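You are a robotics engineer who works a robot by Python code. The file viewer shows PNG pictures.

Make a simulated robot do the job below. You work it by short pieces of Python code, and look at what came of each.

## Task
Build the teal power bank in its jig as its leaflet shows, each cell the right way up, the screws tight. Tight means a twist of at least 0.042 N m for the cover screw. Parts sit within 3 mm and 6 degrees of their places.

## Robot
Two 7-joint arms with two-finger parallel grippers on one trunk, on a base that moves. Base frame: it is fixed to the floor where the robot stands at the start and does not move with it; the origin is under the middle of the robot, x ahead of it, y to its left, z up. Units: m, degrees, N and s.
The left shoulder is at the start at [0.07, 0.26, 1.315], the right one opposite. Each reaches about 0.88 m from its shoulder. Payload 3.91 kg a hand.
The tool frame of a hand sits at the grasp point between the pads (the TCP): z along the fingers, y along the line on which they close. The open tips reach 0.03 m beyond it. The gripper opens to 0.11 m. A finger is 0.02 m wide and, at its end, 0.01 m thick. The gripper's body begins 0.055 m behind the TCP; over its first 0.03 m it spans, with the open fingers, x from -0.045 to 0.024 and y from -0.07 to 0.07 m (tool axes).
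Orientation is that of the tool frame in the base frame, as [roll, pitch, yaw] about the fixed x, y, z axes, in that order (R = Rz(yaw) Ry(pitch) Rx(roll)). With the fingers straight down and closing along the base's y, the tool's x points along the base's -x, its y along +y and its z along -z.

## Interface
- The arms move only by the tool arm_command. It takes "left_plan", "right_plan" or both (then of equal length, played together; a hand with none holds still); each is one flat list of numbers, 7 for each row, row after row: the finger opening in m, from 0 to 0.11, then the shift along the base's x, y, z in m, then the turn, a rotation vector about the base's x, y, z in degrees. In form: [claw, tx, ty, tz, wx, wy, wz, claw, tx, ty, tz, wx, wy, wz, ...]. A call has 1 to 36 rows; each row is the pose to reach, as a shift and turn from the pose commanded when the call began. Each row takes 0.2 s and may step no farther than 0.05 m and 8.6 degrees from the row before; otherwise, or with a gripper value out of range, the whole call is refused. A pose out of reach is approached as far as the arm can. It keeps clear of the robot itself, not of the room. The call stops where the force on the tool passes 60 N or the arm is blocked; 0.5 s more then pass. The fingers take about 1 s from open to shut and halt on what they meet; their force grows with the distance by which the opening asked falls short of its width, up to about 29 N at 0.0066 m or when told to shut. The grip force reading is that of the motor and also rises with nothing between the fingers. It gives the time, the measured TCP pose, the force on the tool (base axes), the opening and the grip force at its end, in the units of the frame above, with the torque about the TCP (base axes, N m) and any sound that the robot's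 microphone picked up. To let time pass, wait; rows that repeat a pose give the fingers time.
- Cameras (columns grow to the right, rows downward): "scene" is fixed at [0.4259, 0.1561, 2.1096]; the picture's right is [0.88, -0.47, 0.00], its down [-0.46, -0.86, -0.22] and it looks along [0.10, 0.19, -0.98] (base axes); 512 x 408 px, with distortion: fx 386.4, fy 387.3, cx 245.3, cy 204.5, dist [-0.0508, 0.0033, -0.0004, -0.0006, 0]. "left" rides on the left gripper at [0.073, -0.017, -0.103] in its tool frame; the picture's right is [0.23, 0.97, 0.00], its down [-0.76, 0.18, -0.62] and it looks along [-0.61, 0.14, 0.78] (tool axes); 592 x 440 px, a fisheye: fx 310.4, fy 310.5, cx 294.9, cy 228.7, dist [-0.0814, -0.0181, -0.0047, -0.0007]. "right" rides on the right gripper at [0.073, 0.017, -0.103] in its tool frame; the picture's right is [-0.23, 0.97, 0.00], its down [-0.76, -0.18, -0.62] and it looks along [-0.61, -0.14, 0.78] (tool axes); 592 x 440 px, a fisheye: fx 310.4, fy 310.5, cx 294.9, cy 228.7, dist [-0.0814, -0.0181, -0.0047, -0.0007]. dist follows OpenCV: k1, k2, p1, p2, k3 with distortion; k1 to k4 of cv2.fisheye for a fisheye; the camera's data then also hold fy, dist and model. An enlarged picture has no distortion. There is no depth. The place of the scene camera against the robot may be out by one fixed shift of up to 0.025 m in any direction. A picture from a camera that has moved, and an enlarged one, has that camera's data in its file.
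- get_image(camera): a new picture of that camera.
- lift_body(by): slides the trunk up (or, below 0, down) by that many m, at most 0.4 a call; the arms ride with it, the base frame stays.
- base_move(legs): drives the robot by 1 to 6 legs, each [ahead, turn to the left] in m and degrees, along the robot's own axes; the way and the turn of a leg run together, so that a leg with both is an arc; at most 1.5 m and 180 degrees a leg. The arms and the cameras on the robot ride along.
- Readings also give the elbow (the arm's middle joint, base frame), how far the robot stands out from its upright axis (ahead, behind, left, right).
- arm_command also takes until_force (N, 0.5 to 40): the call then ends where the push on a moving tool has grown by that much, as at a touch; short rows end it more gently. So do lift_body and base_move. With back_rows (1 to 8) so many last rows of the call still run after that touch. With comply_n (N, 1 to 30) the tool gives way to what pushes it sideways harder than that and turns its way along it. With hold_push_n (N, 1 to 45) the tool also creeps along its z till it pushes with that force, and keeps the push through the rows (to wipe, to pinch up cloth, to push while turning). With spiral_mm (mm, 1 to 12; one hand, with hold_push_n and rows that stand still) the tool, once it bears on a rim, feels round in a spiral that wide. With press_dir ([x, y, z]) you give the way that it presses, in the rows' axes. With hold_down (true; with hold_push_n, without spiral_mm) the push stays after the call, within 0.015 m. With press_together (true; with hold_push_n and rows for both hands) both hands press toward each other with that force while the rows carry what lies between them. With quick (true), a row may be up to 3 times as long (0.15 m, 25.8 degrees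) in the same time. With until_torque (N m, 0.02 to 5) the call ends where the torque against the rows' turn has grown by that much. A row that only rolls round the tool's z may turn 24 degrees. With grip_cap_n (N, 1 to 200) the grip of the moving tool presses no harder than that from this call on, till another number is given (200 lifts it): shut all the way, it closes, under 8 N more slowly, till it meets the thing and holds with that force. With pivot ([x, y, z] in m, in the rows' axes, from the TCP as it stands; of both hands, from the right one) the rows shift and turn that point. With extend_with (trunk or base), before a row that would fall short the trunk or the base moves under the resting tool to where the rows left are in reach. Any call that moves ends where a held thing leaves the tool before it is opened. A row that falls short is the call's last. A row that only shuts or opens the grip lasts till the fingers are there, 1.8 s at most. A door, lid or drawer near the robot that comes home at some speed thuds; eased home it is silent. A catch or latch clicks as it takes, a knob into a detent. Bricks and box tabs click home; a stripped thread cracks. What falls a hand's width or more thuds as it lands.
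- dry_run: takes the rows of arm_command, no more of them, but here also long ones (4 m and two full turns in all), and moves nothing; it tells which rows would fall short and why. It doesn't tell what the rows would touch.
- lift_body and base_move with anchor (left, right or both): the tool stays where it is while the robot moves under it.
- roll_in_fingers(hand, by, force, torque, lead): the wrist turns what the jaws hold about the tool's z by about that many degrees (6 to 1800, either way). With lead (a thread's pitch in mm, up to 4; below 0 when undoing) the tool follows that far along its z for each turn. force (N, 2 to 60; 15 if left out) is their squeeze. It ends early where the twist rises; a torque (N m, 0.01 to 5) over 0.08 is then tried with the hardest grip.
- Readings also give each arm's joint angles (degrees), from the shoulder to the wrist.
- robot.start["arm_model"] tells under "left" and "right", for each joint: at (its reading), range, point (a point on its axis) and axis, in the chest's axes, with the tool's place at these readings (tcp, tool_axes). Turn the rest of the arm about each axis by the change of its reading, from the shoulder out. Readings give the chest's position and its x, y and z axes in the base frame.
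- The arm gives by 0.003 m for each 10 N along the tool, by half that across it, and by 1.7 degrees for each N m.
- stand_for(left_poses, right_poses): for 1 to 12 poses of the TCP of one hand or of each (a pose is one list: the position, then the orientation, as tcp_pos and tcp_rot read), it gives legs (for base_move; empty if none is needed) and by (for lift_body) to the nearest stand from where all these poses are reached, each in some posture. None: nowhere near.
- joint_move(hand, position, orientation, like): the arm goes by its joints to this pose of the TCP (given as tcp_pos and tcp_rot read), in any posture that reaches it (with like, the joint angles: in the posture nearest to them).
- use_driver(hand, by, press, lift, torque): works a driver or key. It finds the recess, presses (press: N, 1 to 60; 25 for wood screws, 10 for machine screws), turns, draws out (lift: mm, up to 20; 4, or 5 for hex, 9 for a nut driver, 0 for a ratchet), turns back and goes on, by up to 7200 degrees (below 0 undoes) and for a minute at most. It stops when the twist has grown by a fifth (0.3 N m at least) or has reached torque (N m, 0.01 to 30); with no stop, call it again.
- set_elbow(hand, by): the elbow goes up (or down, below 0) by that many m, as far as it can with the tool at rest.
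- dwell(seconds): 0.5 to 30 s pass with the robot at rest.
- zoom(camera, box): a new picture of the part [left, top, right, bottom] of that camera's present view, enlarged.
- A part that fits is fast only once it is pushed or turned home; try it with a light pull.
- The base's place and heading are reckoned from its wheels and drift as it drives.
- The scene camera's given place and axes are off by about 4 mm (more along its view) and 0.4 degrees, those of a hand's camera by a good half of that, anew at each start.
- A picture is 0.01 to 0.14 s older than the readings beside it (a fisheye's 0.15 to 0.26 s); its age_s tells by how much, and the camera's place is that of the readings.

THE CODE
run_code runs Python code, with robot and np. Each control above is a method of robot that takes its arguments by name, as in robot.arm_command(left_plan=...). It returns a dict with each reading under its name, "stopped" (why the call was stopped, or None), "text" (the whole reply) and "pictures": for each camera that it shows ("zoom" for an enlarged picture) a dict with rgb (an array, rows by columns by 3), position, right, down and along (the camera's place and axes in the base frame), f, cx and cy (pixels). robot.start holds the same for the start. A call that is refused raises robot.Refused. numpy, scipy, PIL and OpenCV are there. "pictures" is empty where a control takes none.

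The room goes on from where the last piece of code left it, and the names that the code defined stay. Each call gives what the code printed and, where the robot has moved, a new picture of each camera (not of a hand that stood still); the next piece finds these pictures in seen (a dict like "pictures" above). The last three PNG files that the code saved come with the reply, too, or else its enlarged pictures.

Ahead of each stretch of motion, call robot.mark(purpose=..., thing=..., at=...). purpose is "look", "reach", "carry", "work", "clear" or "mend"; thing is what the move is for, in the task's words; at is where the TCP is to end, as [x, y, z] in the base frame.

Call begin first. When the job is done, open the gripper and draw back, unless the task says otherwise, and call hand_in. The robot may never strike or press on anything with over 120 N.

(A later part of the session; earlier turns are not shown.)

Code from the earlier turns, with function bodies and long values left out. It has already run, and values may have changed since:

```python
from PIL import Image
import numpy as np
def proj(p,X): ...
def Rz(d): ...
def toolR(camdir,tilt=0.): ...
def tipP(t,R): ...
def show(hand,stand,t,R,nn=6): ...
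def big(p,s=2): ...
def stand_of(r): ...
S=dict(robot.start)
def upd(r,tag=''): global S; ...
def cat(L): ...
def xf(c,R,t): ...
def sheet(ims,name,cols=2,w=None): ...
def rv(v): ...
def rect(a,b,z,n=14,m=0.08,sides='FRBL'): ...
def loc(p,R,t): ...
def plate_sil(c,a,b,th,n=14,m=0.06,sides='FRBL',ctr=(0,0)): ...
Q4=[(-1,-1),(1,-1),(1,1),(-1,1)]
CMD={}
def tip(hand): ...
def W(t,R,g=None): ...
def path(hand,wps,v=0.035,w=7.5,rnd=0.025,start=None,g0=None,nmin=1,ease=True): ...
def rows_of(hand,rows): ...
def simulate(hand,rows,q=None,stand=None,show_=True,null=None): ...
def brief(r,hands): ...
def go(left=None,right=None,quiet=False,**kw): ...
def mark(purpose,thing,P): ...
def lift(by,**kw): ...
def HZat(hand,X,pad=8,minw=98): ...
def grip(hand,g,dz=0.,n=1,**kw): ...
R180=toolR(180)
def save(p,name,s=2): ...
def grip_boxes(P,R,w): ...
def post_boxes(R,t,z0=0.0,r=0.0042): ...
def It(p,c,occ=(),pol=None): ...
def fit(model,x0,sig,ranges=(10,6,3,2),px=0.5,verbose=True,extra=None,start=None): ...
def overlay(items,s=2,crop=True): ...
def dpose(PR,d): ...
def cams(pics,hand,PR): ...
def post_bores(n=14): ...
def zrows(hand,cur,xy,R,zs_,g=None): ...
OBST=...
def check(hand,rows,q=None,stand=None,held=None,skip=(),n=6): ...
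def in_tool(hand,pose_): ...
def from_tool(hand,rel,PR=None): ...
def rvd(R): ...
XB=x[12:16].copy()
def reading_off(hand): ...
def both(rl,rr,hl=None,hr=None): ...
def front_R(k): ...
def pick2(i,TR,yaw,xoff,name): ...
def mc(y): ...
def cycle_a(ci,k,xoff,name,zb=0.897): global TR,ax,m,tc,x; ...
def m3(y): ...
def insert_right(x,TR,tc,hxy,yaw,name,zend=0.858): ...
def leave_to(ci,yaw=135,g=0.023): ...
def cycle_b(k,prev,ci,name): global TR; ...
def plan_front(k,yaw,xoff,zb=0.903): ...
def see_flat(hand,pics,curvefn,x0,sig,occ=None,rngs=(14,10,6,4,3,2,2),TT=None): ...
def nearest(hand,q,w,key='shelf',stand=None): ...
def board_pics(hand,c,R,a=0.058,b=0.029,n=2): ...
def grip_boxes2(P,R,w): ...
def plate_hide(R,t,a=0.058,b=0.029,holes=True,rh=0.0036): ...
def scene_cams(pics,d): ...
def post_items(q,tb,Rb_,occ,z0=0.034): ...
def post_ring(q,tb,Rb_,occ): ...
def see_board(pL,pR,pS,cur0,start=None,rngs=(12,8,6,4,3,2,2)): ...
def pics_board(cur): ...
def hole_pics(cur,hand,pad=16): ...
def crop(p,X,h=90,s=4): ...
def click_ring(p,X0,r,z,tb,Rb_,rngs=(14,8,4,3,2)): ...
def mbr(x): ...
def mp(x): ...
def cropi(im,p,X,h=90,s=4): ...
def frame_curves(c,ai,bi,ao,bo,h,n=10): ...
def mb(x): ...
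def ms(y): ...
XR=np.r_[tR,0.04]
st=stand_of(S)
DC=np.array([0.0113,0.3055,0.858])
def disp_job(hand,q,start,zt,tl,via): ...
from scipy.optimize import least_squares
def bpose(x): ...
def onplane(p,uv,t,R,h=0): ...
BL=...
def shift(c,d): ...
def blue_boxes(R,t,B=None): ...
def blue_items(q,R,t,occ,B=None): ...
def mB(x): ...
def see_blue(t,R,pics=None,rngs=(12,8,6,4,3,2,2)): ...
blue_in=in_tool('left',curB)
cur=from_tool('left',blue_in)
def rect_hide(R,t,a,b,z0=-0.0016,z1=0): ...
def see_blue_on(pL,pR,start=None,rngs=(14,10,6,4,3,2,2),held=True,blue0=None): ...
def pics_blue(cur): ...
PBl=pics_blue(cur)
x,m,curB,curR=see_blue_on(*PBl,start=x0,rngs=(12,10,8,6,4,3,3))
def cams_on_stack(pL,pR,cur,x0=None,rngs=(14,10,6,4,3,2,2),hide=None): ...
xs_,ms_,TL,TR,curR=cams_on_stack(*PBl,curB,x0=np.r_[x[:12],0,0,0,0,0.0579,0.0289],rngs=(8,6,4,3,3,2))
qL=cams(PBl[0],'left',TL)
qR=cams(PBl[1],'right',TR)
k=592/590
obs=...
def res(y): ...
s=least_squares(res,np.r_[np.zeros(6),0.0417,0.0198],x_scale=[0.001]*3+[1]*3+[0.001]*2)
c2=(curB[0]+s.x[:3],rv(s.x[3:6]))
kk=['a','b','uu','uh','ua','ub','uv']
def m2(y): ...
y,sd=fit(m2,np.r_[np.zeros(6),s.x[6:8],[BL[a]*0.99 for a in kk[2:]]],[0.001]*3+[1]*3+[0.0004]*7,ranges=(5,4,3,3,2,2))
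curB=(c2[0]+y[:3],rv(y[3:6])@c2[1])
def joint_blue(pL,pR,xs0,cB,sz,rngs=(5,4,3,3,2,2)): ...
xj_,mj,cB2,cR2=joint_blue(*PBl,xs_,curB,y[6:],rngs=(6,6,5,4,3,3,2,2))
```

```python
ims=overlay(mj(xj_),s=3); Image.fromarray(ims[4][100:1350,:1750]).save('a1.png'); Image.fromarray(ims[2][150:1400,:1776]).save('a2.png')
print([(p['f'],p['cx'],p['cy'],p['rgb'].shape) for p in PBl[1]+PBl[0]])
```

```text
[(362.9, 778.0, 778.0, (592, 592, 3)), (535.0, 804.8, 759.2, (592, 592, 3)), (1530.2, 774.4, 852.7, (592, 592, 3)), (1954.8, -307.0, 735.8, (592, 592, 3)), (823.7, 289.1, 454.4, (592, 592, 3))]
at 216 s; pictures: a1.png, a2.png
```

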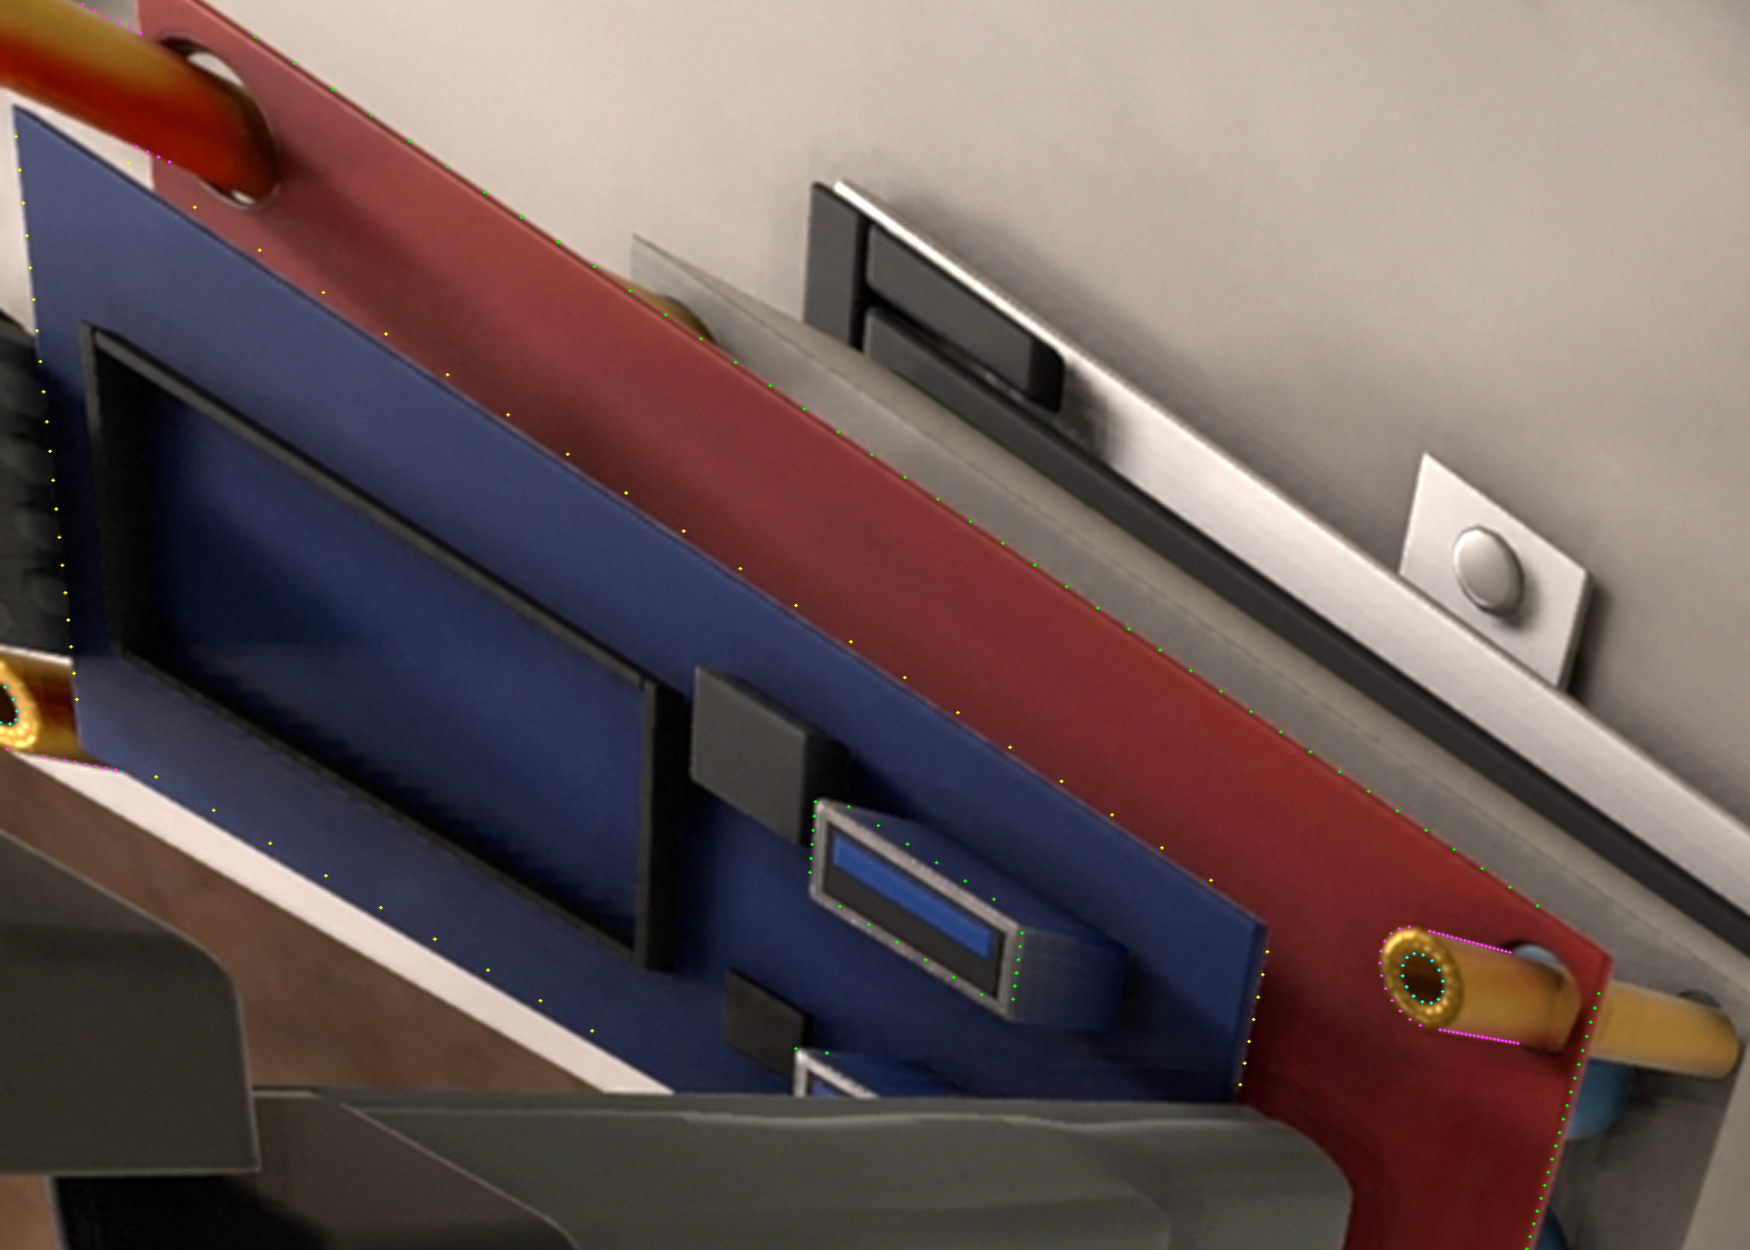

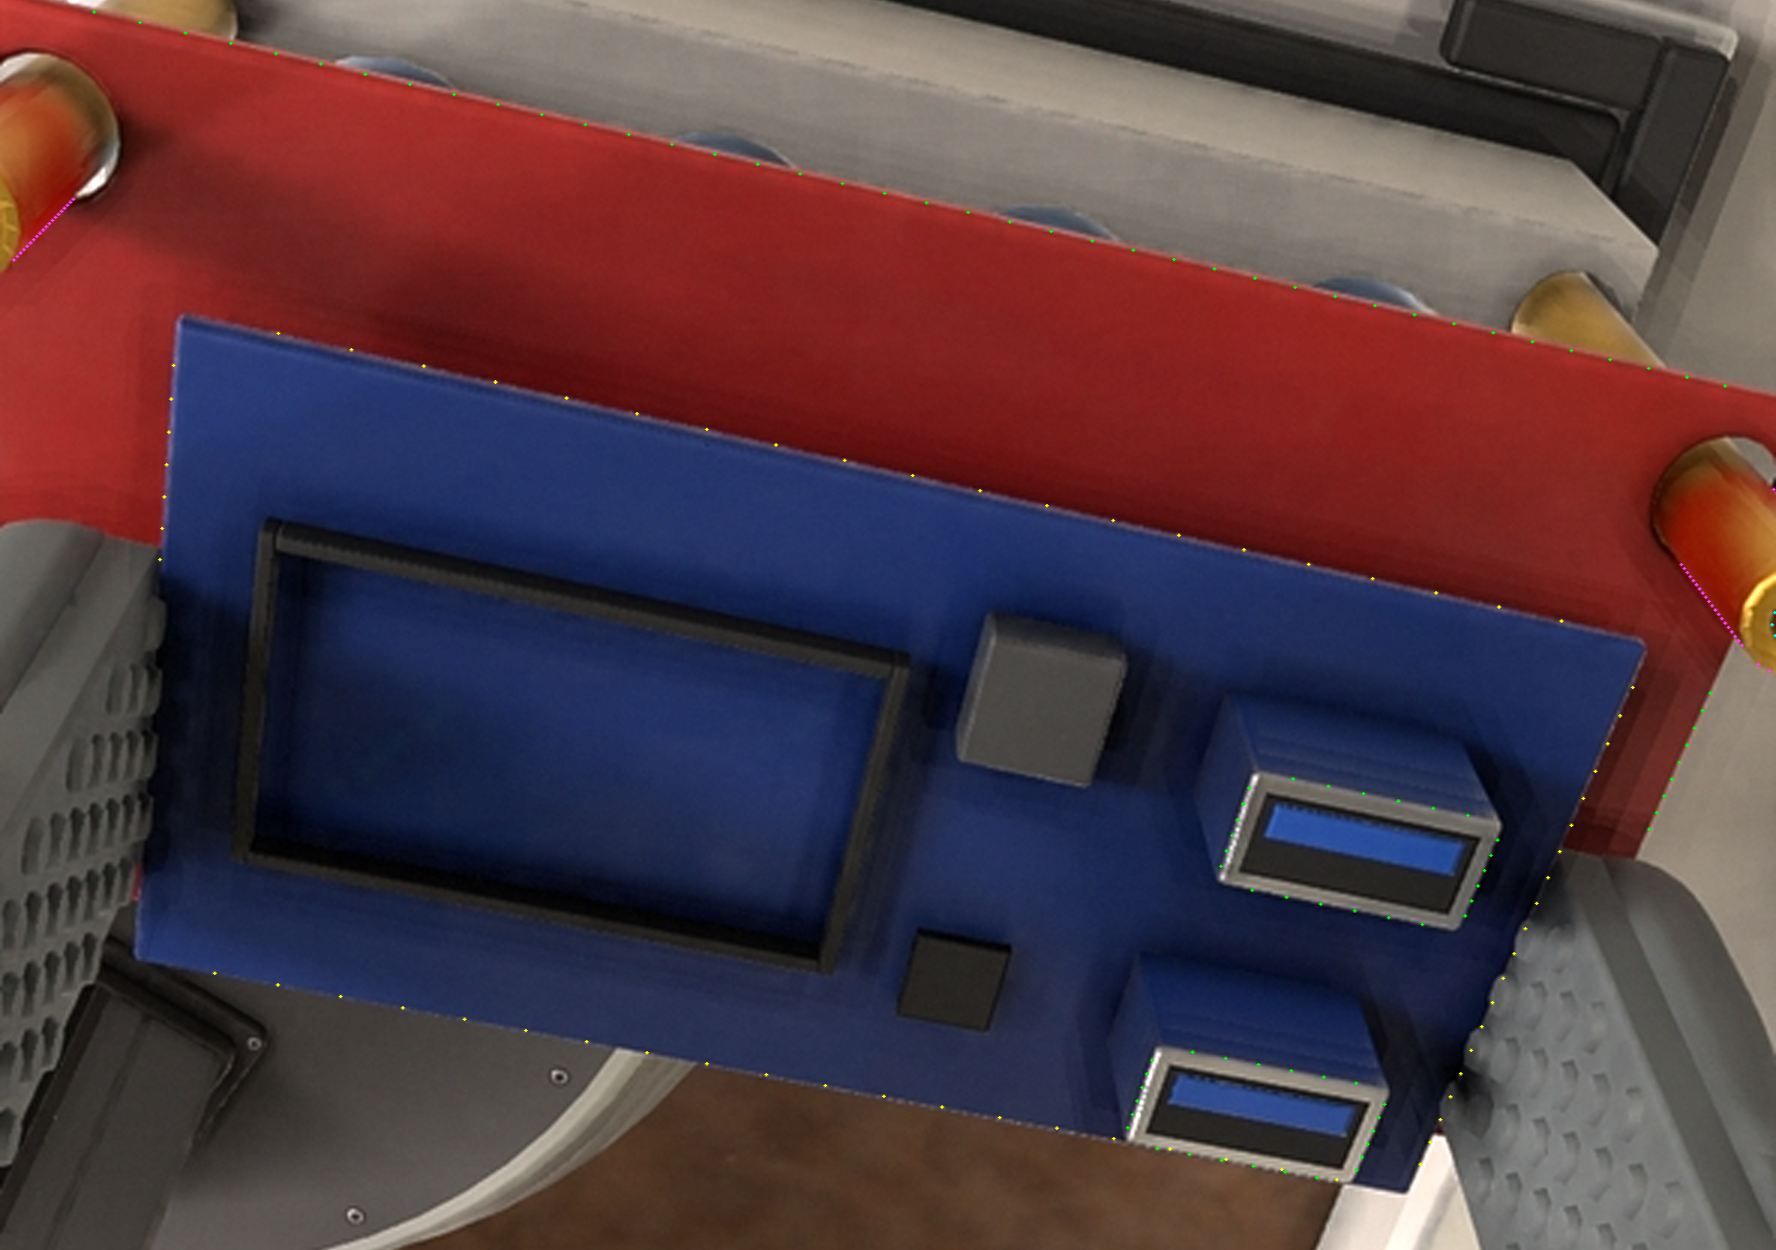

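```python
print([p.get('age_s') for p in PBl[0]+PBl[1]])
r=upd(robot.dwell(seconds=0.5),'dwell'); brief(r,('left',))
PBl=pics_blue(cur); print([p.get('age_s') for p in PBl[0]+PBl[1]])
x0=xs_.copy(); x0[2]=-0.001
xs_,ms_,TL,TR,curR=cams_on_stack(*PBl,cur,x0=x0,rngs=(20,14,10,8,6,4,3,3,2))
cB=from_tool('left',blue_in,TL)
xj_,mj,cB2,cR2=joint_blue(*PBl,xs_,cB,[0.0418,0.0199]+[BL[a] for a in kk[2:]],rngs=(6,6,5,4,3,3,2,2))
sheet(overlay(mj(xj_)),'a1.png',3,590)
```

```text
[0.202, 0.202, 0.202, 0.256, 0.256]
left tip [  6.1  -2.  944.4] off [ 1.6 -0.4  0.6] [-0.1  0.  -0.4] w 83.1 grip 28.5 F [ 0.4 -0.3 -0.3] M [0.02 0.05 0.01]
   q [79, -7, -113, 86, -69, -11, 28] elbow [-0.19  0.09  1.33] clear 0.143 shelf trunk 1.413
   t 216.5 stopped: None ['left_mean force: [0.25, -0.3, -0.19]', 'right_mean force: [0.33, 0.17, -0.01]']
[0.18, 0.18, 0.18, 0.234, 0.234]
fit: 640 edges, median 0.22 px, inliers 92% | 20:0.26 51:0.56 14:1.10 21:0.09 52:0.14 14:0.58 48:0.16 35:0.45 60:0.16 85:0.27 37:0.28 80:0.21 100:0.24 23:0.20
[   1.16   -0.47   -1.31  -11.31   -5.19 -398.56    0.17   -0.28   -2.81 -426.01    8.81   53.06   -0.38   -0.07    0.36   43.19   57.65   28.89]
fit: 982 edges, median 0.22 px, inliers 92% | 20:0.23 51:0.49 14:1.05 11:0.10 21:0.09 52:0.13 14:0.59 12:0.25 17:0.06 48:0.15 35:0.38 54:0.27 48:0.14 60:0.14 106:0.27 40:0.20 55:0.24 23:0.20 80:0.22 119:0.26 25:0.26 53:0.17 24:0.44
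[   1.04   -0.46   -1.3   -76.22 -185.42 -341.99    0.15   -0.15   -3.07 -550.85   51.38   58.23   -0.32   -0.08    0.48   58.21   57.62   28.89   -0.22
    0.38    0.81  -37.81 -124.19  -21.93   42.     19.86   26.     11.53    7.24    3.51    8.98]
blue vs red [ 1.19 -0.12 17.79] [-0.05 -0.13 -0.52] sd [  0.03   0.04   0.06 157.11  74.79  40.89]
at 217 s; pictures: scene, a1.png
```

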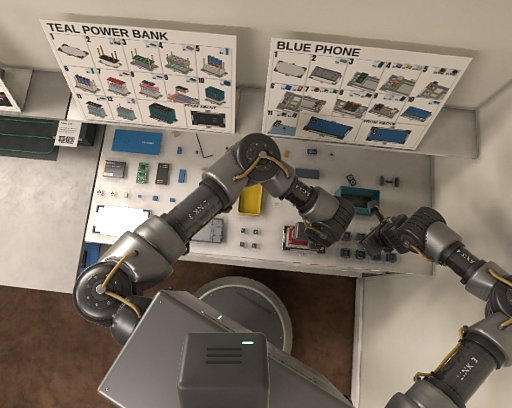

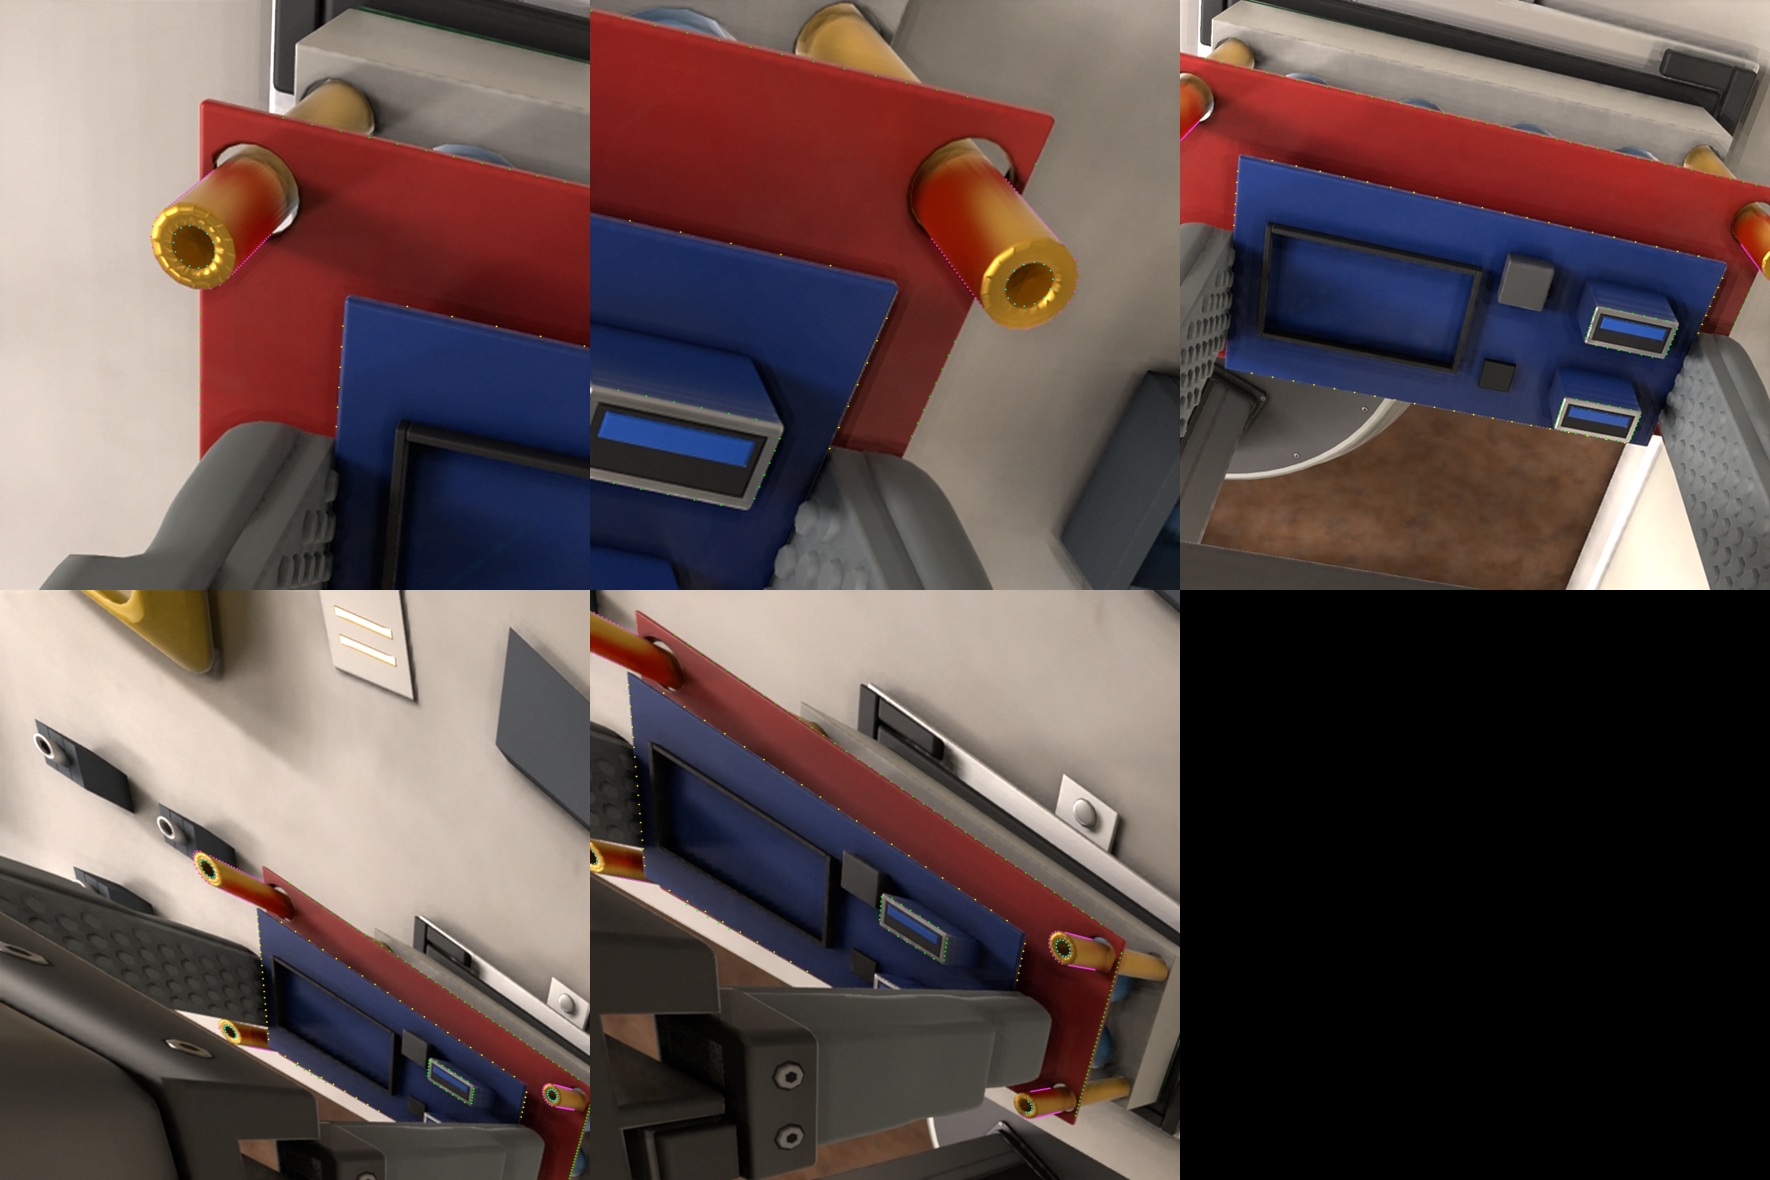

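```python
BL.update(a=0.042,b=0.01986,uu=0.026,uh=0.0115,ua=0.00724,ub=0.0035,uv=0.009)
z0=cR2[0][2]; rows=zrows('left',cB2,cR2[0][:2]+[-0.0001,-0.00005],cR2[1],z0+np.array([0.0168,0.014,0.0118,0.0103,0.009,0.0077,0.0064,0.005,0.0035,0.002]))
blue_true_in=in_tool('left',cB2); c0=CMD['left'][0][2]
mark('carry','blue board, its plug into the socket of the red board',rows[-3][0]); r=go(left=rows,until_force=5); print('top above red ~',17.79-(c0-CMD['left'][0][2])*1000)
```

```text
left tip [  3.6  -1.9 932.6] off [-0.2 -0.4  0.6] [-0.1 -0.  -0. ] w 83.1 grip 28.1 F [-0.4  0.   0.8] M [-0.01 -0.01 -0.01]
   q [78, -7, -113, 84, -68, -12, 27] elbow [-0.19  0.08  1.32] clear 0.142 shelf trunk 1.413
   t 219.1 stopped: stopped in row 10 (left hand): the force on the tool changed by as much as was asked; the commanded pose now lies on the row's line, as far along as the tool got ["left joints allow a turn about the tool's z of: [220.0, -150.0]", 'heard: snap', "stopped in row 10 (left hand): the force on the tool changed by as much as was asked; the commanded pose now lies on the row's line, as far along as the tool got"]
top above red ~ 6.044688248467626
at 219 s; pictures: scene, left
```

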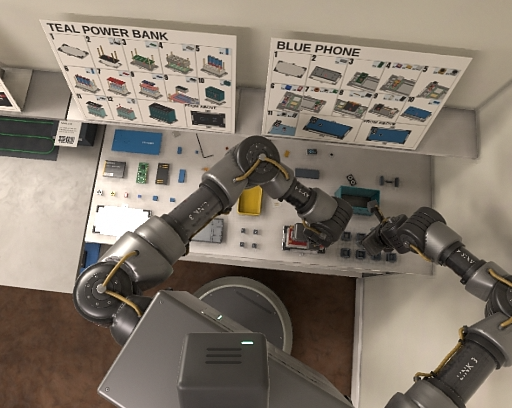

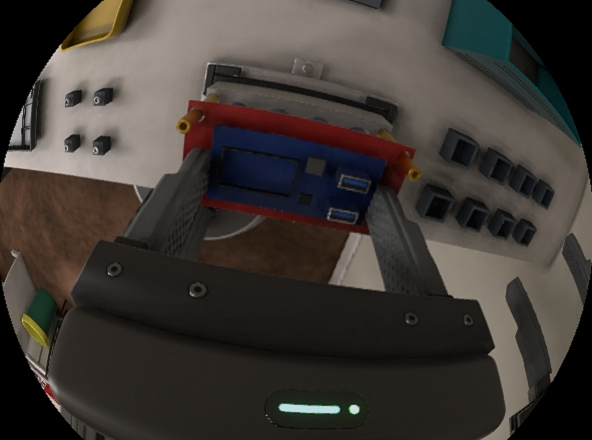

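```python
cur=from_tool('left',blue_in); PBl=pics_blue(cur)
x0=xs_.copy(); x0[:6]=reading_off('left')*[0.7,0.7,1,0.8,0.8,0.8]
xs2,ms_,TL,TR,curR=cams_on_stack(*PBl,cur,x0=x0,rngs=(20,14,10,8,6,4,3,3,2))
cB=from_tool('left',blue_in,TL)
xj_,mj,cB3,cR3=joint_blue(*PBl,xs2,cB,[BL[a] for a in kk],rngs=(8,6,5,4,3,3,2,2))
TL=dpose(CMD['left'],xj_[:6]); TR=dpose(CMD['right'],xj_[6:12])
pf=cams([HZat('left',np.array([cB3[0]+[-0.018+sx*0.02,sy*0.012,0] for sx,sy in Q4]),6)],'left',TL)+cams([HZat('right',np.array([cB3[0]+[-0.018+sx*0.02,sy*0.012,0] for sx,sy in Q4]),6)],'right',TR)
def frame_sil(q,R,t,fu,fv,ai,bi,ao,bo,h,occ=()):
    t2=t+R@[fu,fv,0]; c=loc(q,R,t2)
    o=shift(plate_sil(c-[0,0,h],ao,bo,h,12),[0,0,h]); return It(q,xf(cat([o,rect(ai,bi,h,12,0.08)]),R,t2),list(occ))
def mf(y): return [frame_sil(q,cB3[1],cB3[0],*y) for q in pf]
yf,sd=fit(mf,[-0.018,0,0.0173,0.0093,0.0184,0.0104,0.002],[0.0004,0.0003]+[0.0004]*4+[0.0006],ranges=(5,4,3,2,2)); print(yf*1000)
sheet(overlay(mf(yf)),'a1.png',2,880)
for zt in (1.36,1.33):
    st2=tuple(st[:3])+(zt,)
    print('trunk',zt,'pick'); show('right',st2,[0.0113,0.3075,0.858],toolR(97.5,42),5)
    print('trunk',zt,'place'); show('right',st2,[-0.014,0.003,0.945],toolR(90,42),5)
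```

```text
fit: 652 edges, median 0.23 px, inliers 91% | 18:0.13 51:0.34 14:1.19 19:0.15 51:0.19 14:0.54 76:0.14 4:0.63 67:0.13 102:0.23 28:0.56 87:0.23 101:0.26 20:0.18
[   0.85   -0.53   -2.08   28.51   28.8   -98.97    0.42   -0.2    -3.32 -530.25  225.14   83.08   -0.23   -0.16    0.25  -65.16   57.67   28.75]
fit: 930 edges, median 0.23 px, inliers 93% | 18:0.22 51:0.44 13:1.09 10:0.08 19:0.16 51:0.13 14:0.64 11:0.04 22:0.19 76:0.15 4:0.70 53:0.27 48:0.10 67:0.15 102:0.27 28:0.52 44:0.29 24:0.16 87:0.23 101:0.30 20:0.22 43:0.29 24:0.27
[   0.8    -0.52   -2.06  -29.97  -80.42  -66.72    0.44   -0.15   -3.55 -596.38  279.64   77.48   -0.19   -0.15    0.35  -64.6    57.65   28.75   -0.18
    0.3     0.75 -233.65  -25.47  -38.84   42.02   19.87   26.02   11.5     7.25    3.51    8.99]
blue vs red [ 0.08 -0.07  5.33] [-0.35 -0.05  0.05] sd [  0.03   0.04   0.08 166.17  78.42  41.17]
fit: 182 edges, median 0.30 px, inliers 78% | 96:0.16 86:0.78
[-17.9604   0.0943  17.1132   9.4409  18.3851  10.2466   2.7614]
trunk 1.36 pick
  branch 46
     [  67.  -20. -146.   23.  -12.    3.  -47.] mrg 1 clr 0.051 bench [ 0.06 -0.09  1.2 ]
     [  63.  -18. -116.   19.  -19.   -3.  -77.] mrg 5 clr 0.051 bench [ 0.07 -0.09  1.19]
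     [  59.  -17.  -86.   17.  -21.  -12. -107.] mrg 6 clr 0.051 bench [ 0.07 -0.1   1.18]
     [  53.  -16.  -56.   21.  -17.  -23. -138.] mrg 7 clr 0.051 bench [ 0.07 -0.11  1.16]
     [  47.  -19.  -27.   25.   -7.  -31. -172.] mrg 0 clr 0.051 bench [ 0.06 -0.13  1.14]
  branch 2
     [ 45. -22. -14.  25.  -2. -33. 172.] mrg 0 clr 0.051 bench [ 0.04 -0.13  1.14]
     [ 45. -23. -12.  25.  -0. -33. 169.] mrg 0 clr 0.051 bench [ 0.04 -0.13  1.14]
trunk 1.36 place
  branch 52
     [  44.   14. -109.  120.   79.  -85. -170.] mrg 2 clr 0.140 bench [ 0.23 -0.23  1.09]
     [  38.   20.  -94.  122.   41.  -84. -147.] mrg 22 clr 0.125 wall [ 0.25 -0.28  1.07]
     [  31.   22.  -77.  122.   -1.  -83. -121.] mrg 22 clr 0.128 wall [ 0.25 -0.31  1.05]
     [ 26.  18. -61. 122. -42. -84. -95.] mrg 22 clr 0.140 bench [ 0.22 -0.31  1.03]
     [ 21.   9. -46. 120. -84. -85. -69.] mrg 0 clr 0.140 bench [ 0.16 -0.3   1.02]
  branch 15
     [  95.  -20. -145.  121.  -54.  -62.   25.] mrg 2 clr 0.140 bench [ 0.08 -0.05  1.36]
     [  91.  -14. -139.  121.  -60.  -63.   21.] mrg 8 clr 0.140 bench [ 0.12 -0.06  1.34]
     [  85.   -7. -130.  121.  -68.  -65.   16.] mrg 16 clr 0.140 bench [ 0.16 -0.07  1.31]
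     [  80.   -3. -124.  120.  -74.  -66.   12.] mrg 10 clr 0.140 bench [ 0.18 -0.08  1.28]
     [  73.    2. -114.  120.  -83.  -69.    8.] mrg 1 clr 0.140 bench [ 0.2  -0.1   1.24]
  branch 7
     [ -0. -12. -48. 120.  82. -69. 110.] mrg 2 clr 0.140 bench [-0.02 -0.37  0.99]
     [ -2. -13. -45. 120.  80. -68. 109.] mrg 4 clr 0.140 bench [-0.03 -0.38  1.  ]
     [ -5. -17. -41. 120.  76. -67. 106.] mrg 6 clr 0.140 bench [-0.06 -0.38  1.  ]
     [ -6. -19. -39. 120.  74. -66. 105.] mrg 4 clr 0.140 bench [-0.07 -0.38  1.01]
     [ -8. -23. -35. 121.  70. -65. 103.] mrg 0 clr 0.140 bench [-0.09 -0.39  1.02]
trunk 1.33 pick
  branch 47
     [  76.  -17. -145.   37.  -13.   -3.  -42.] mrg 2 clr 0.051 bench [ 0.09 -0.07  1.22]
     [  69.  -12. -116.   35.  -22.  -10.  -72.] mrg 11 clr 0.051 bench [ 0.11 -0.08  1.19]
     [  61.  -10.  -83.   34.  -25.  -21. -104.] mrg 13 clr 0.051 bench [ 0.11 -0.1   1.15]
     [  52.  -11.  -55.   35.  -21.  -32. -135.] mrg 12 clr 0.051 bench [ 0.1  -0.12  1.12]
     [  44.  -17.  -28.   38.   -9.  -41. -170.] mrg 2 clr 0.051 bench [ 0.07 -0.14  1.09]
  branch 3
     [ 41. -21. -15.  38.  -1. -42. 172.] mrg 0 clr 0.051 bench [ 0.04 -0.14  1.09]
     [ 41. -22. -13.  38.  -0. -42. 169.] mrg 1 clr 0.051 bench [ 0.04 -0.14  1.09]
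     [ 41. -23. -11.  38.   1. -42. 166.] mrg 0 clr 0.051 bench [ 0.03 -0.14  1.09]
trunk 1.33 place
  branch 54
     [  60.   11. -124.  125.   81.  -91. -155.] mrg 3 clr 0.132 wall [ 0.24 -0.17  1.12]
     [  43.   20.  -97.  126.   42.  -89. -145.] mrg 18 clr 0.117 wall [ 0.26 -0.25  1.06]
     [  26.   19.  -70.  126.    3.  -88. -132.] mrg 18 clr 0.140 bench [ 0.22 -0.32  1.01]
     [  13.   10.  -45.  126.  -37.  -89. -118.] mrg 18 clr 0.140 bench [ 0.15 -0.35  0.97]
     [   5.   -8.  -20.  125.  -82.  -91. -106.] mrg 2 clr 0.140 bench [ 0.03 -0.35  0.96]
  branch 11
     [ 100.  -21. -143.  125.  -56.  -60.   31.] mrg 2 clr 0.140 bench [ 0.07 -0.06  1.37]
     [  97.  -18. -140.  125.  -62.  -60.   29.] mrg 5 clr 0.140 bench [ 0.09 -0.06  1.35]
     [  93.  -13. -134.  125.  -69.  -61.   27.] mrg 10 clr 0.140 bench [ 0.12 -0.06  1.33]
     [  90.  -10. -129.  125.  -75.  -62.   26.] mrg 9 clr 0.140 bench [ 0.14 -0.06  1.31]
     [  85.   -6. -123.  125.  -82.  -63.   24.] mrg 2 clr 0.140 bench [ 0.16 -0.07  1.28]
at 219 s; pictures: a1.png
```

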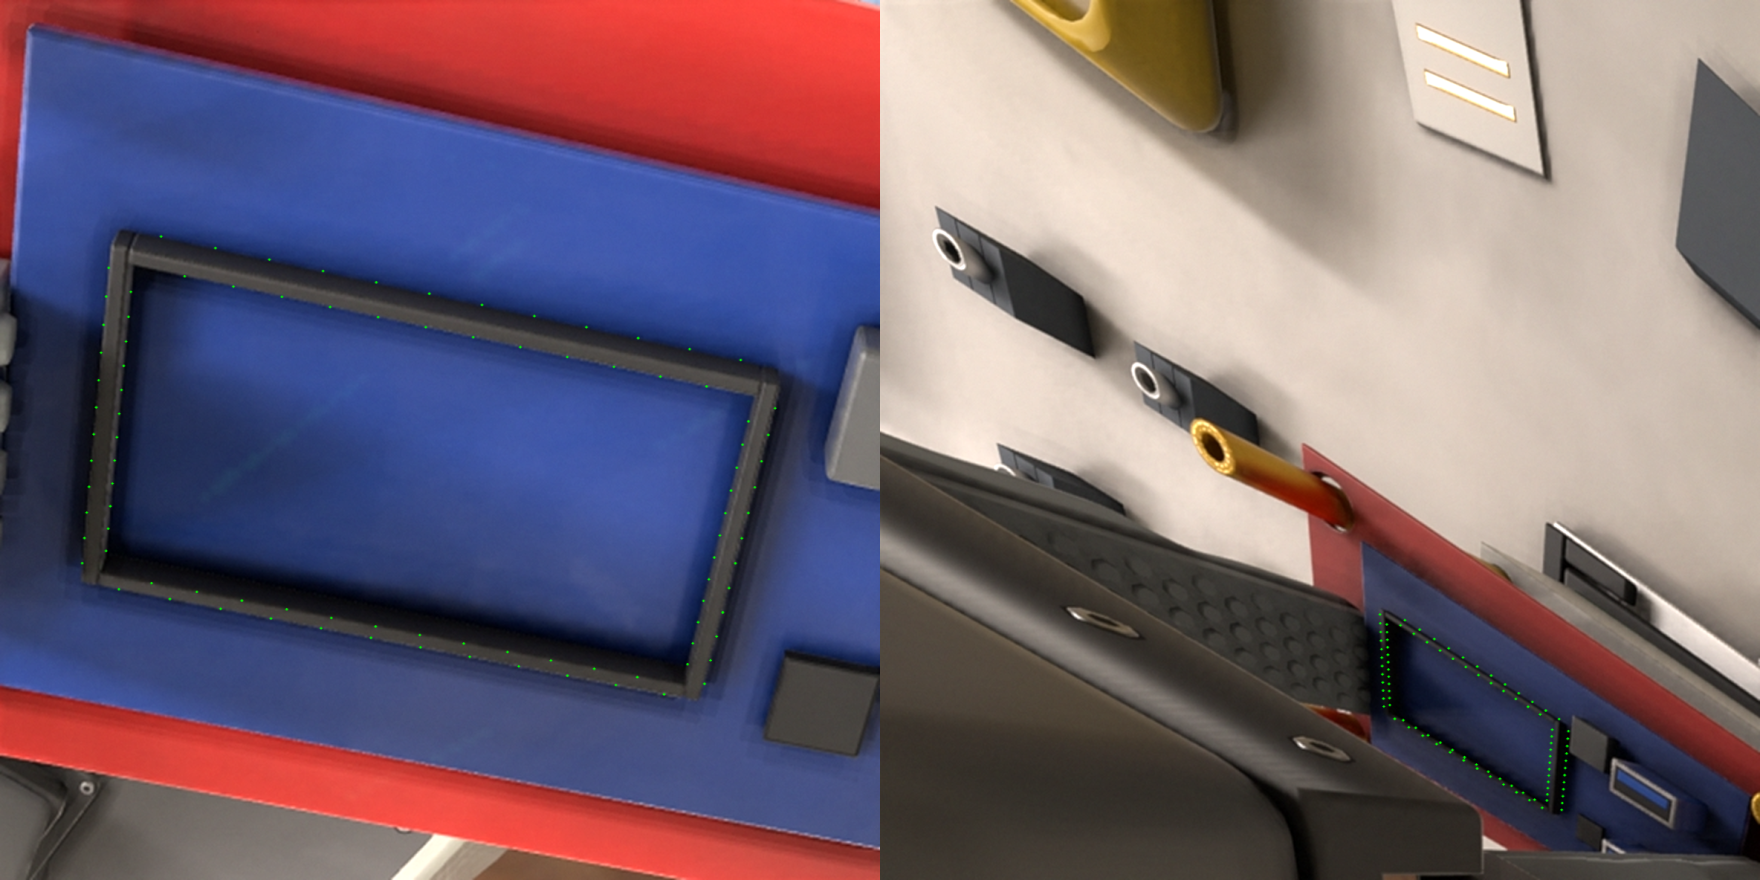

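```python
XBL=(cB3[0].copy(),cB3[1].copy()); XR[:3]=cR3[0]; XR[3]=-0.02
OBST['stack']=([-0.056,-0.03,0.847],[0.064,0.034,0.935]); OBST['usb']=([0.023,-0.011,0.847],[0.038,0.015,0.9455]); OBST['shell']=([0.096,0.102,0.847],[0.222,0.173,0.934])
def at_trunk(hand,zt,start=None,q=None):
    q=np.array(S[hand+'_joint angles']) if q is None else q; start=start or CMD[hand]
    for z_ in np.linspace(stand_of(S)[3],zt,6): q=simulate(hand,[(*start,0.05)],q,tuple(st[:3])+(z_,),show_=False)[0][0]
    return q
for zt in (1.35,1.33):
    st2=tuple(st[:3])+(zt,); tl=44; Rd=toolR(97.5,tl); print('trunk',zt)
    start=(CMD['right'][0]+[0,0,0.0],CMD['right'][1]); q=at_trunk('right',zt,start)
    r1=path('right',[W([0.06,0.075,0.985],toolR(115,15)),W([0.0,0.16,0.955],toolR(100,38)),W([0.005,0.25,0.895],Rd),W([0.0118,0.305,0.875],Rd)],start=start,g0=0.05); ev=check('right',r1,q=q,stand=st2,skip=('display',),n=4)
    r1b=path('right',[W([0.0105,0.312,0.860],Rd)],start=r1[-1][:2],g0=0.05); ev=check('right',r1b,q=ev[-1][0],stand=st2,skip=('display',),n=4)
    r2=path('right',[W([0.009,0.30,0.875],Rd),W([-0.005,0.20,0.915],toolR(95,tl)),W([-0.014,0.09,0.975],toolR(90,tl)),W([-0.014,0.012,0.972],toolR(90,tl)),W([-0.014,0.008,0.945],toolR(90,tl))],start=r1b[-1][:2],g0=0.033); ev=check('right',r2,q=ev[-1][0],stand=st2,skip=('display',),n=5)
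    r3=path('right',[W([-0.014,0.008,0.975],toolR(90,tl)),W([0.06,0.09,0.99],toolR(135,5)),W([0.159,0.137,0.96],R180),W([0.159,0.137,0.91],R180),W([0.159,0.137,1.03],R180),W([0.004,0.002,1.03],R180),W([0.004,0.002,0.925],R180)],start=r2[-1][:2],g0=0.07); ev=check('right',r3,q=ev[-1][0],stand=st2,skip=('shell','stack','postsL','postsR','usb'),n=4)
```

```text
trunk 1.35
right 14 rows err 0.0000 margin 13 end [  69.  -10. -115.   38.  -19.  -13.  -73.] [ 0.12 -0.09  1.2 ] shell 21@10 shelf 26@11 postsR 34@3 wall 37@0
right 1 rows err 0.0000 margin 8 end [  65.  -15. -117.   27.  -18.   -7.  -75.] [ 0.09 -0.09  1.19] shell 38@0 bench 50@0 shelf 55@0 back 76@0
right 12 rows err 0.0000 margin 0 end [  79.   -3. -121.  121.  -81.  -68.   16.] [ 0.18 -0.08  1.26] stack 1@11 postsL 4@11 usb 9@11 shell 22@2 shelf 32@1
right 30 rows err 0.0000 margin 0 end [  92.   -2. -122.   98.  -57.   -2. -106.] [ 0.19 -0.07  1.35] shelf 29@18 leaf 30@18 cells 73@16 wall 104@5
trunk 1.33
right 14 rows err 0.0000 margin 14 end [  71.   -9. -115.   44.  -21.  -15.  -71.] [ 0.13 -0.08  1.2 ] shell 21@10 shelf 26@11 postsR 34@3 wall 36@0
right 1 rows err 0.0000 margin 11 end [  69.  -12. -116.   35.  -19.  -11.  -72.] [ 0.11 -0.08  1.19] shell 38@0 bench 50@0 shelf 55@0 back 76@0
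right 12 rows err 0.0000 margin 0 end [  85.   -7. -125.  124.  -83.  -65.   27.] [ 0.15 -0.07  1.28] stack 1@11 postsL 4@11 usb 9@11 shell 22@2 shelf 32@1
right 30 rows err 0.0000 margin 0 end [  95.   -2. -122.  100.  -57.   -0. -104.] [ 0.19 -0.07  1.35] shelf 29@18 leaf 30@18 cells 73@16 wall 105@5
at 219 s; pictures: none, as the robot has not moved
```

```python
t=tip('left'); R=CMD['left'][1]
r0=[(CMD['left'][0]+[0,0,dz],R,0.091) for dz in (0.008,0.028)]
rl=r0+path('left',[W([t[0]-0.002,t[1],0.978],R,0.091),W([-0.21,0.01,0.985],toolR(70,15),0.085)],rnd=0.012,start=r0[-1][:2],g0=0.091)
ev=check('left',rl,n=5); st2=tuple(st[:3])+(1.34,); q=at_trunk('left',1.34,rl[-1][:2],ev[-1][0]); check('left',[rl[-1]],q=q,stand=st2,n=3)
mark('clear','blue board',rl[-1][0]); grip('left',0.091,quiet=True); print(S['left_width'])
r=go(left=rl)
```

```text
left 11 rows err 0.0000 margin 5 end [  84.   13. -124.  136.  -79.  -41.   40.] [-0.3   0.15  1.36] postsR -4@0 postsL -2@0 stack 2@0 usb 11@0 cells 95@0
left 1 rows err 0.0001 margin 0 end [ 112.   -4. -147.  144.  -43.  -36.   43.] [-0.22  0.09  1.46] postsL 112@0 phone 112@0 stack 114@0
0.0909
left tip [-210.5    9.9  984.3] off [-0.5 -0.1 -0.7] [ 0.  -0.   0.3] w 84.9 grip 0.0 F [-0.2  0.1  0.3] M [ 0.02 -0.01 -0.01]
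   q [88, 10, -131, 135, -71, -42, 40] elbow [-0.28  0.15  1.38] clear 0.110 leaf trunk 1.415
   t 222.7 stopped: None ["left joints allow a turn about the tool's z of: [210.0, -130.0]"]
at 223 s; pictures: scene, left
```

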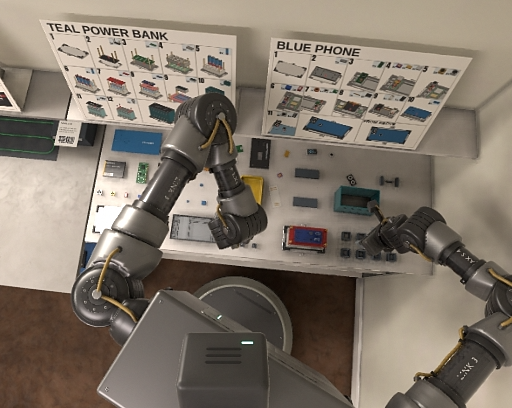

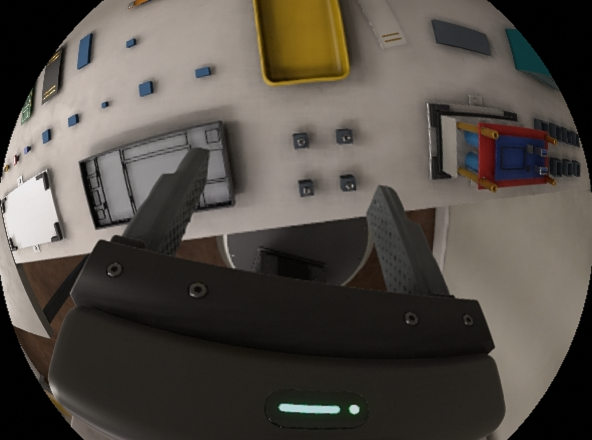

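```python
SCR=np.array([(-0.1961,-0.0328),(-0.156,-0.0328),(-0.1958,0.0124),(-0.1558,0.0123)])
ps1=HZat('left',np.c_[SCR,np.full(4,0.86)],14)
mark('reach','display',tipP([0.0105,0.312,0.86],toolR(97.5,44))); r=lift(-0.072,anchor='right')
ps2=HZat('left',np.c_[SCR,np.full(4,0.86)],14); sheet([big(ps1,2),big(ps2,2)],'a1.png',2,880)
```

```text
left tip [-209.1   10.4  912.3] off [ 1.   0.4 -0.7] [0.  0.1 0.3] w 84.9 grip 0.1 F [ 0.1  0.6 -0.9] M [0.01 0.03 0.  ]
   q [88, 10, -131, 136, -71, -42, 41] elbow [-0.28  0.15  1.31] clear 0.089 leaf trunk 1.340
right tip [168.    8.2 973.8] off [-0.1  0.4 -1.2] [-0.4 -0.  -0.1] w 50.0 grip 0.0 F [ 0.4  0.1 -0.5] M [-0.03 -0.02 -0.05]
   q [96, 26, -117, 104, -58, 0, -84] elbow [ 0.34 -0.18  1.37] clear 0.033 wall trunk 1.340
   t 224.4 stopped: None []
at 224 s; pictures: scene, left, a1.png
```

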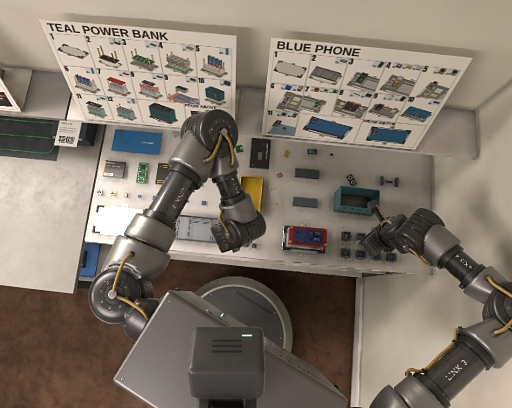

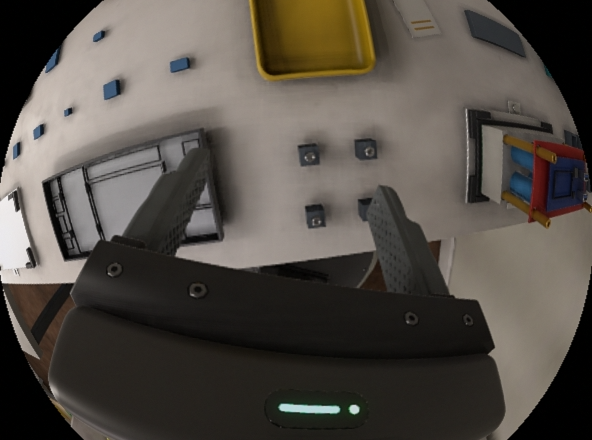

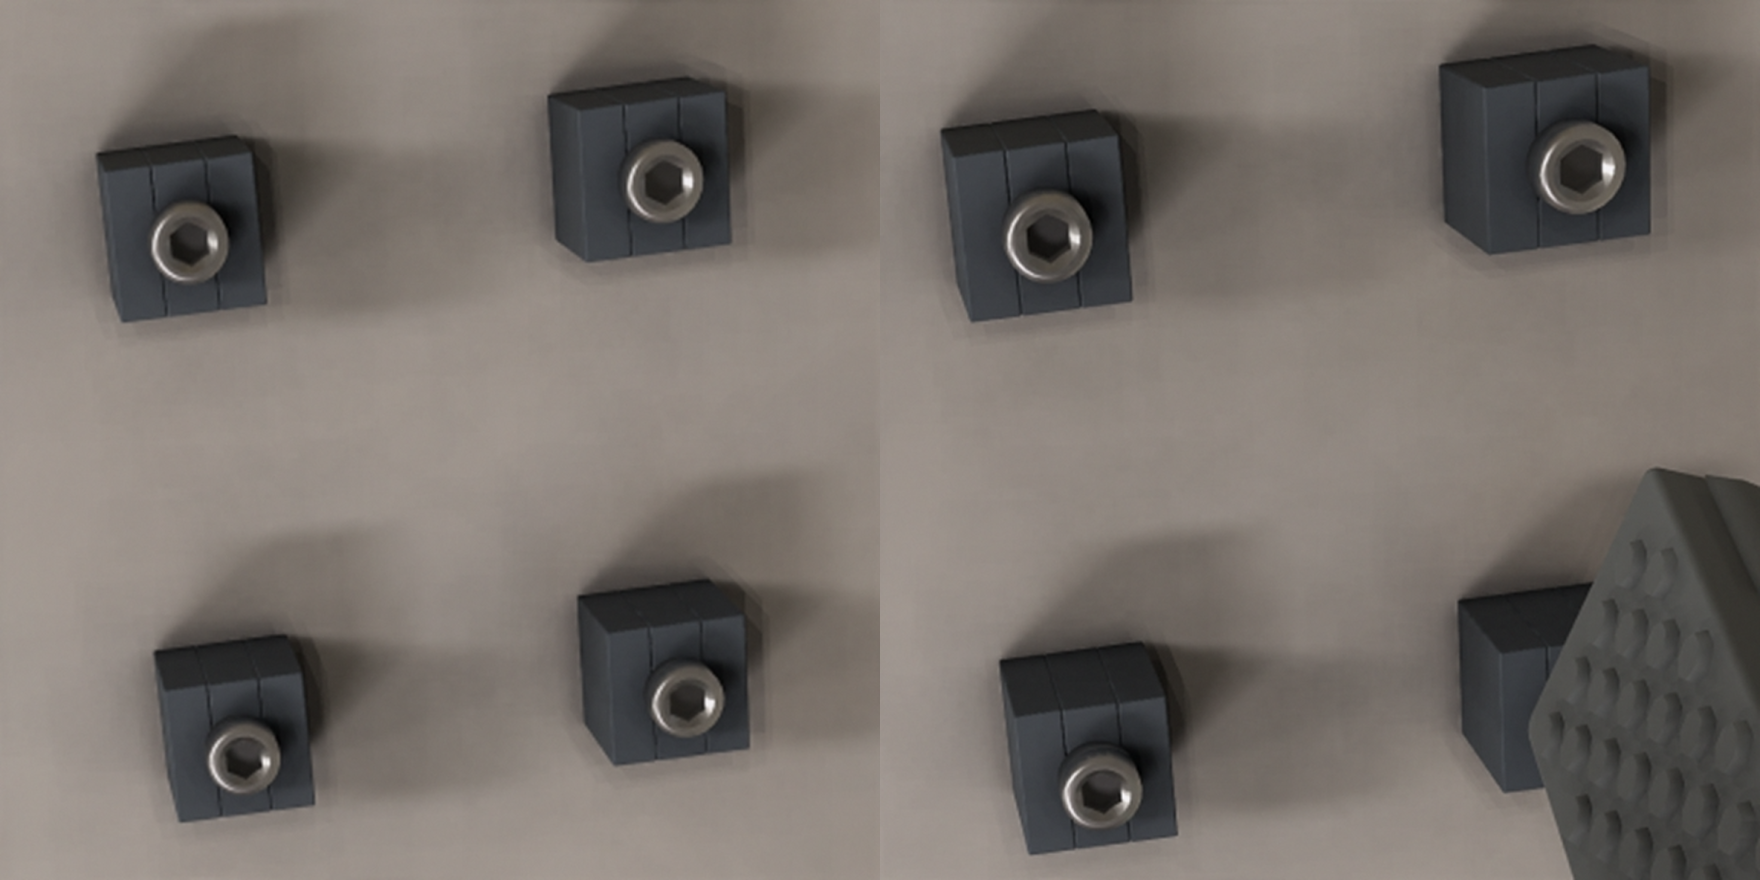

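```python
def settle(rows,n=2):
    """ease into the last pose and rest there, so that the lagging pictures show the hand at rest"""
    return rows+[rows[-1]]*n
tl=44; Rd=toolR(97.5,tl)
rr=path('right',[W([0.06,0.075,0.985],toolR(115,15)),W([-0.002,0.16,0.955],toolR(100,38)),W([0.004,0.25,0.895],Rd),W([0.0118,0.303,0.877],Rd,0.052)],rnd=0.02,w=8.0)
ev=check('right',rr,n=7); both([(*CMD['left'],0.085)],rr); print(robot.dry_run(right_plan=rows_of('right',rr))['text'])
r=go(right=settle(rr))
p=HZat('right',np.array([DC+[sx*0.03,sy*0.02,-0.004] for sx,sy in Q4]),5); save(p,'a1.png',2)
```

```text
right 14 rows err 0.0000 margin 14 end [  70.   -9. -115.   42.  -20.  -14.  -71.] [ 0.13 -0.09  1.2 ] display 11@13 shell 22@10 shelf 26@11 postsR 34@3 wall 37@0 usb 44@3 stack 44@3
both [235, 222, 202, 176, 151, 135, 123, 112, 113, 126, 138, 149, 167, 173]
every row is in reach
right tip [ 12.2 303.6 875.3] off [ 0.6  0.7 -1.6] [-0.3  0.2  0.2] w 52.0 grip 0.1 F [ 0.1 -0.3  0.4] M [-0.01  0.04 -0.01]
   q [70, -9, -114, 42, -20, -14, -72] elbow [ 0.13 -0.08  1.2 ] clear 0.039 shelf trunk 1.339
   t 228.1 stopped: None ['left_mean force: [0.29, -0.15, 0.19]', 'right_mean force: [0.23, 0.44, 0.13]', "right joints allow a turn about the tool's z of: [200.0, -130.0]"]
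at 228 s; pictures: scene, right, a1.png
```

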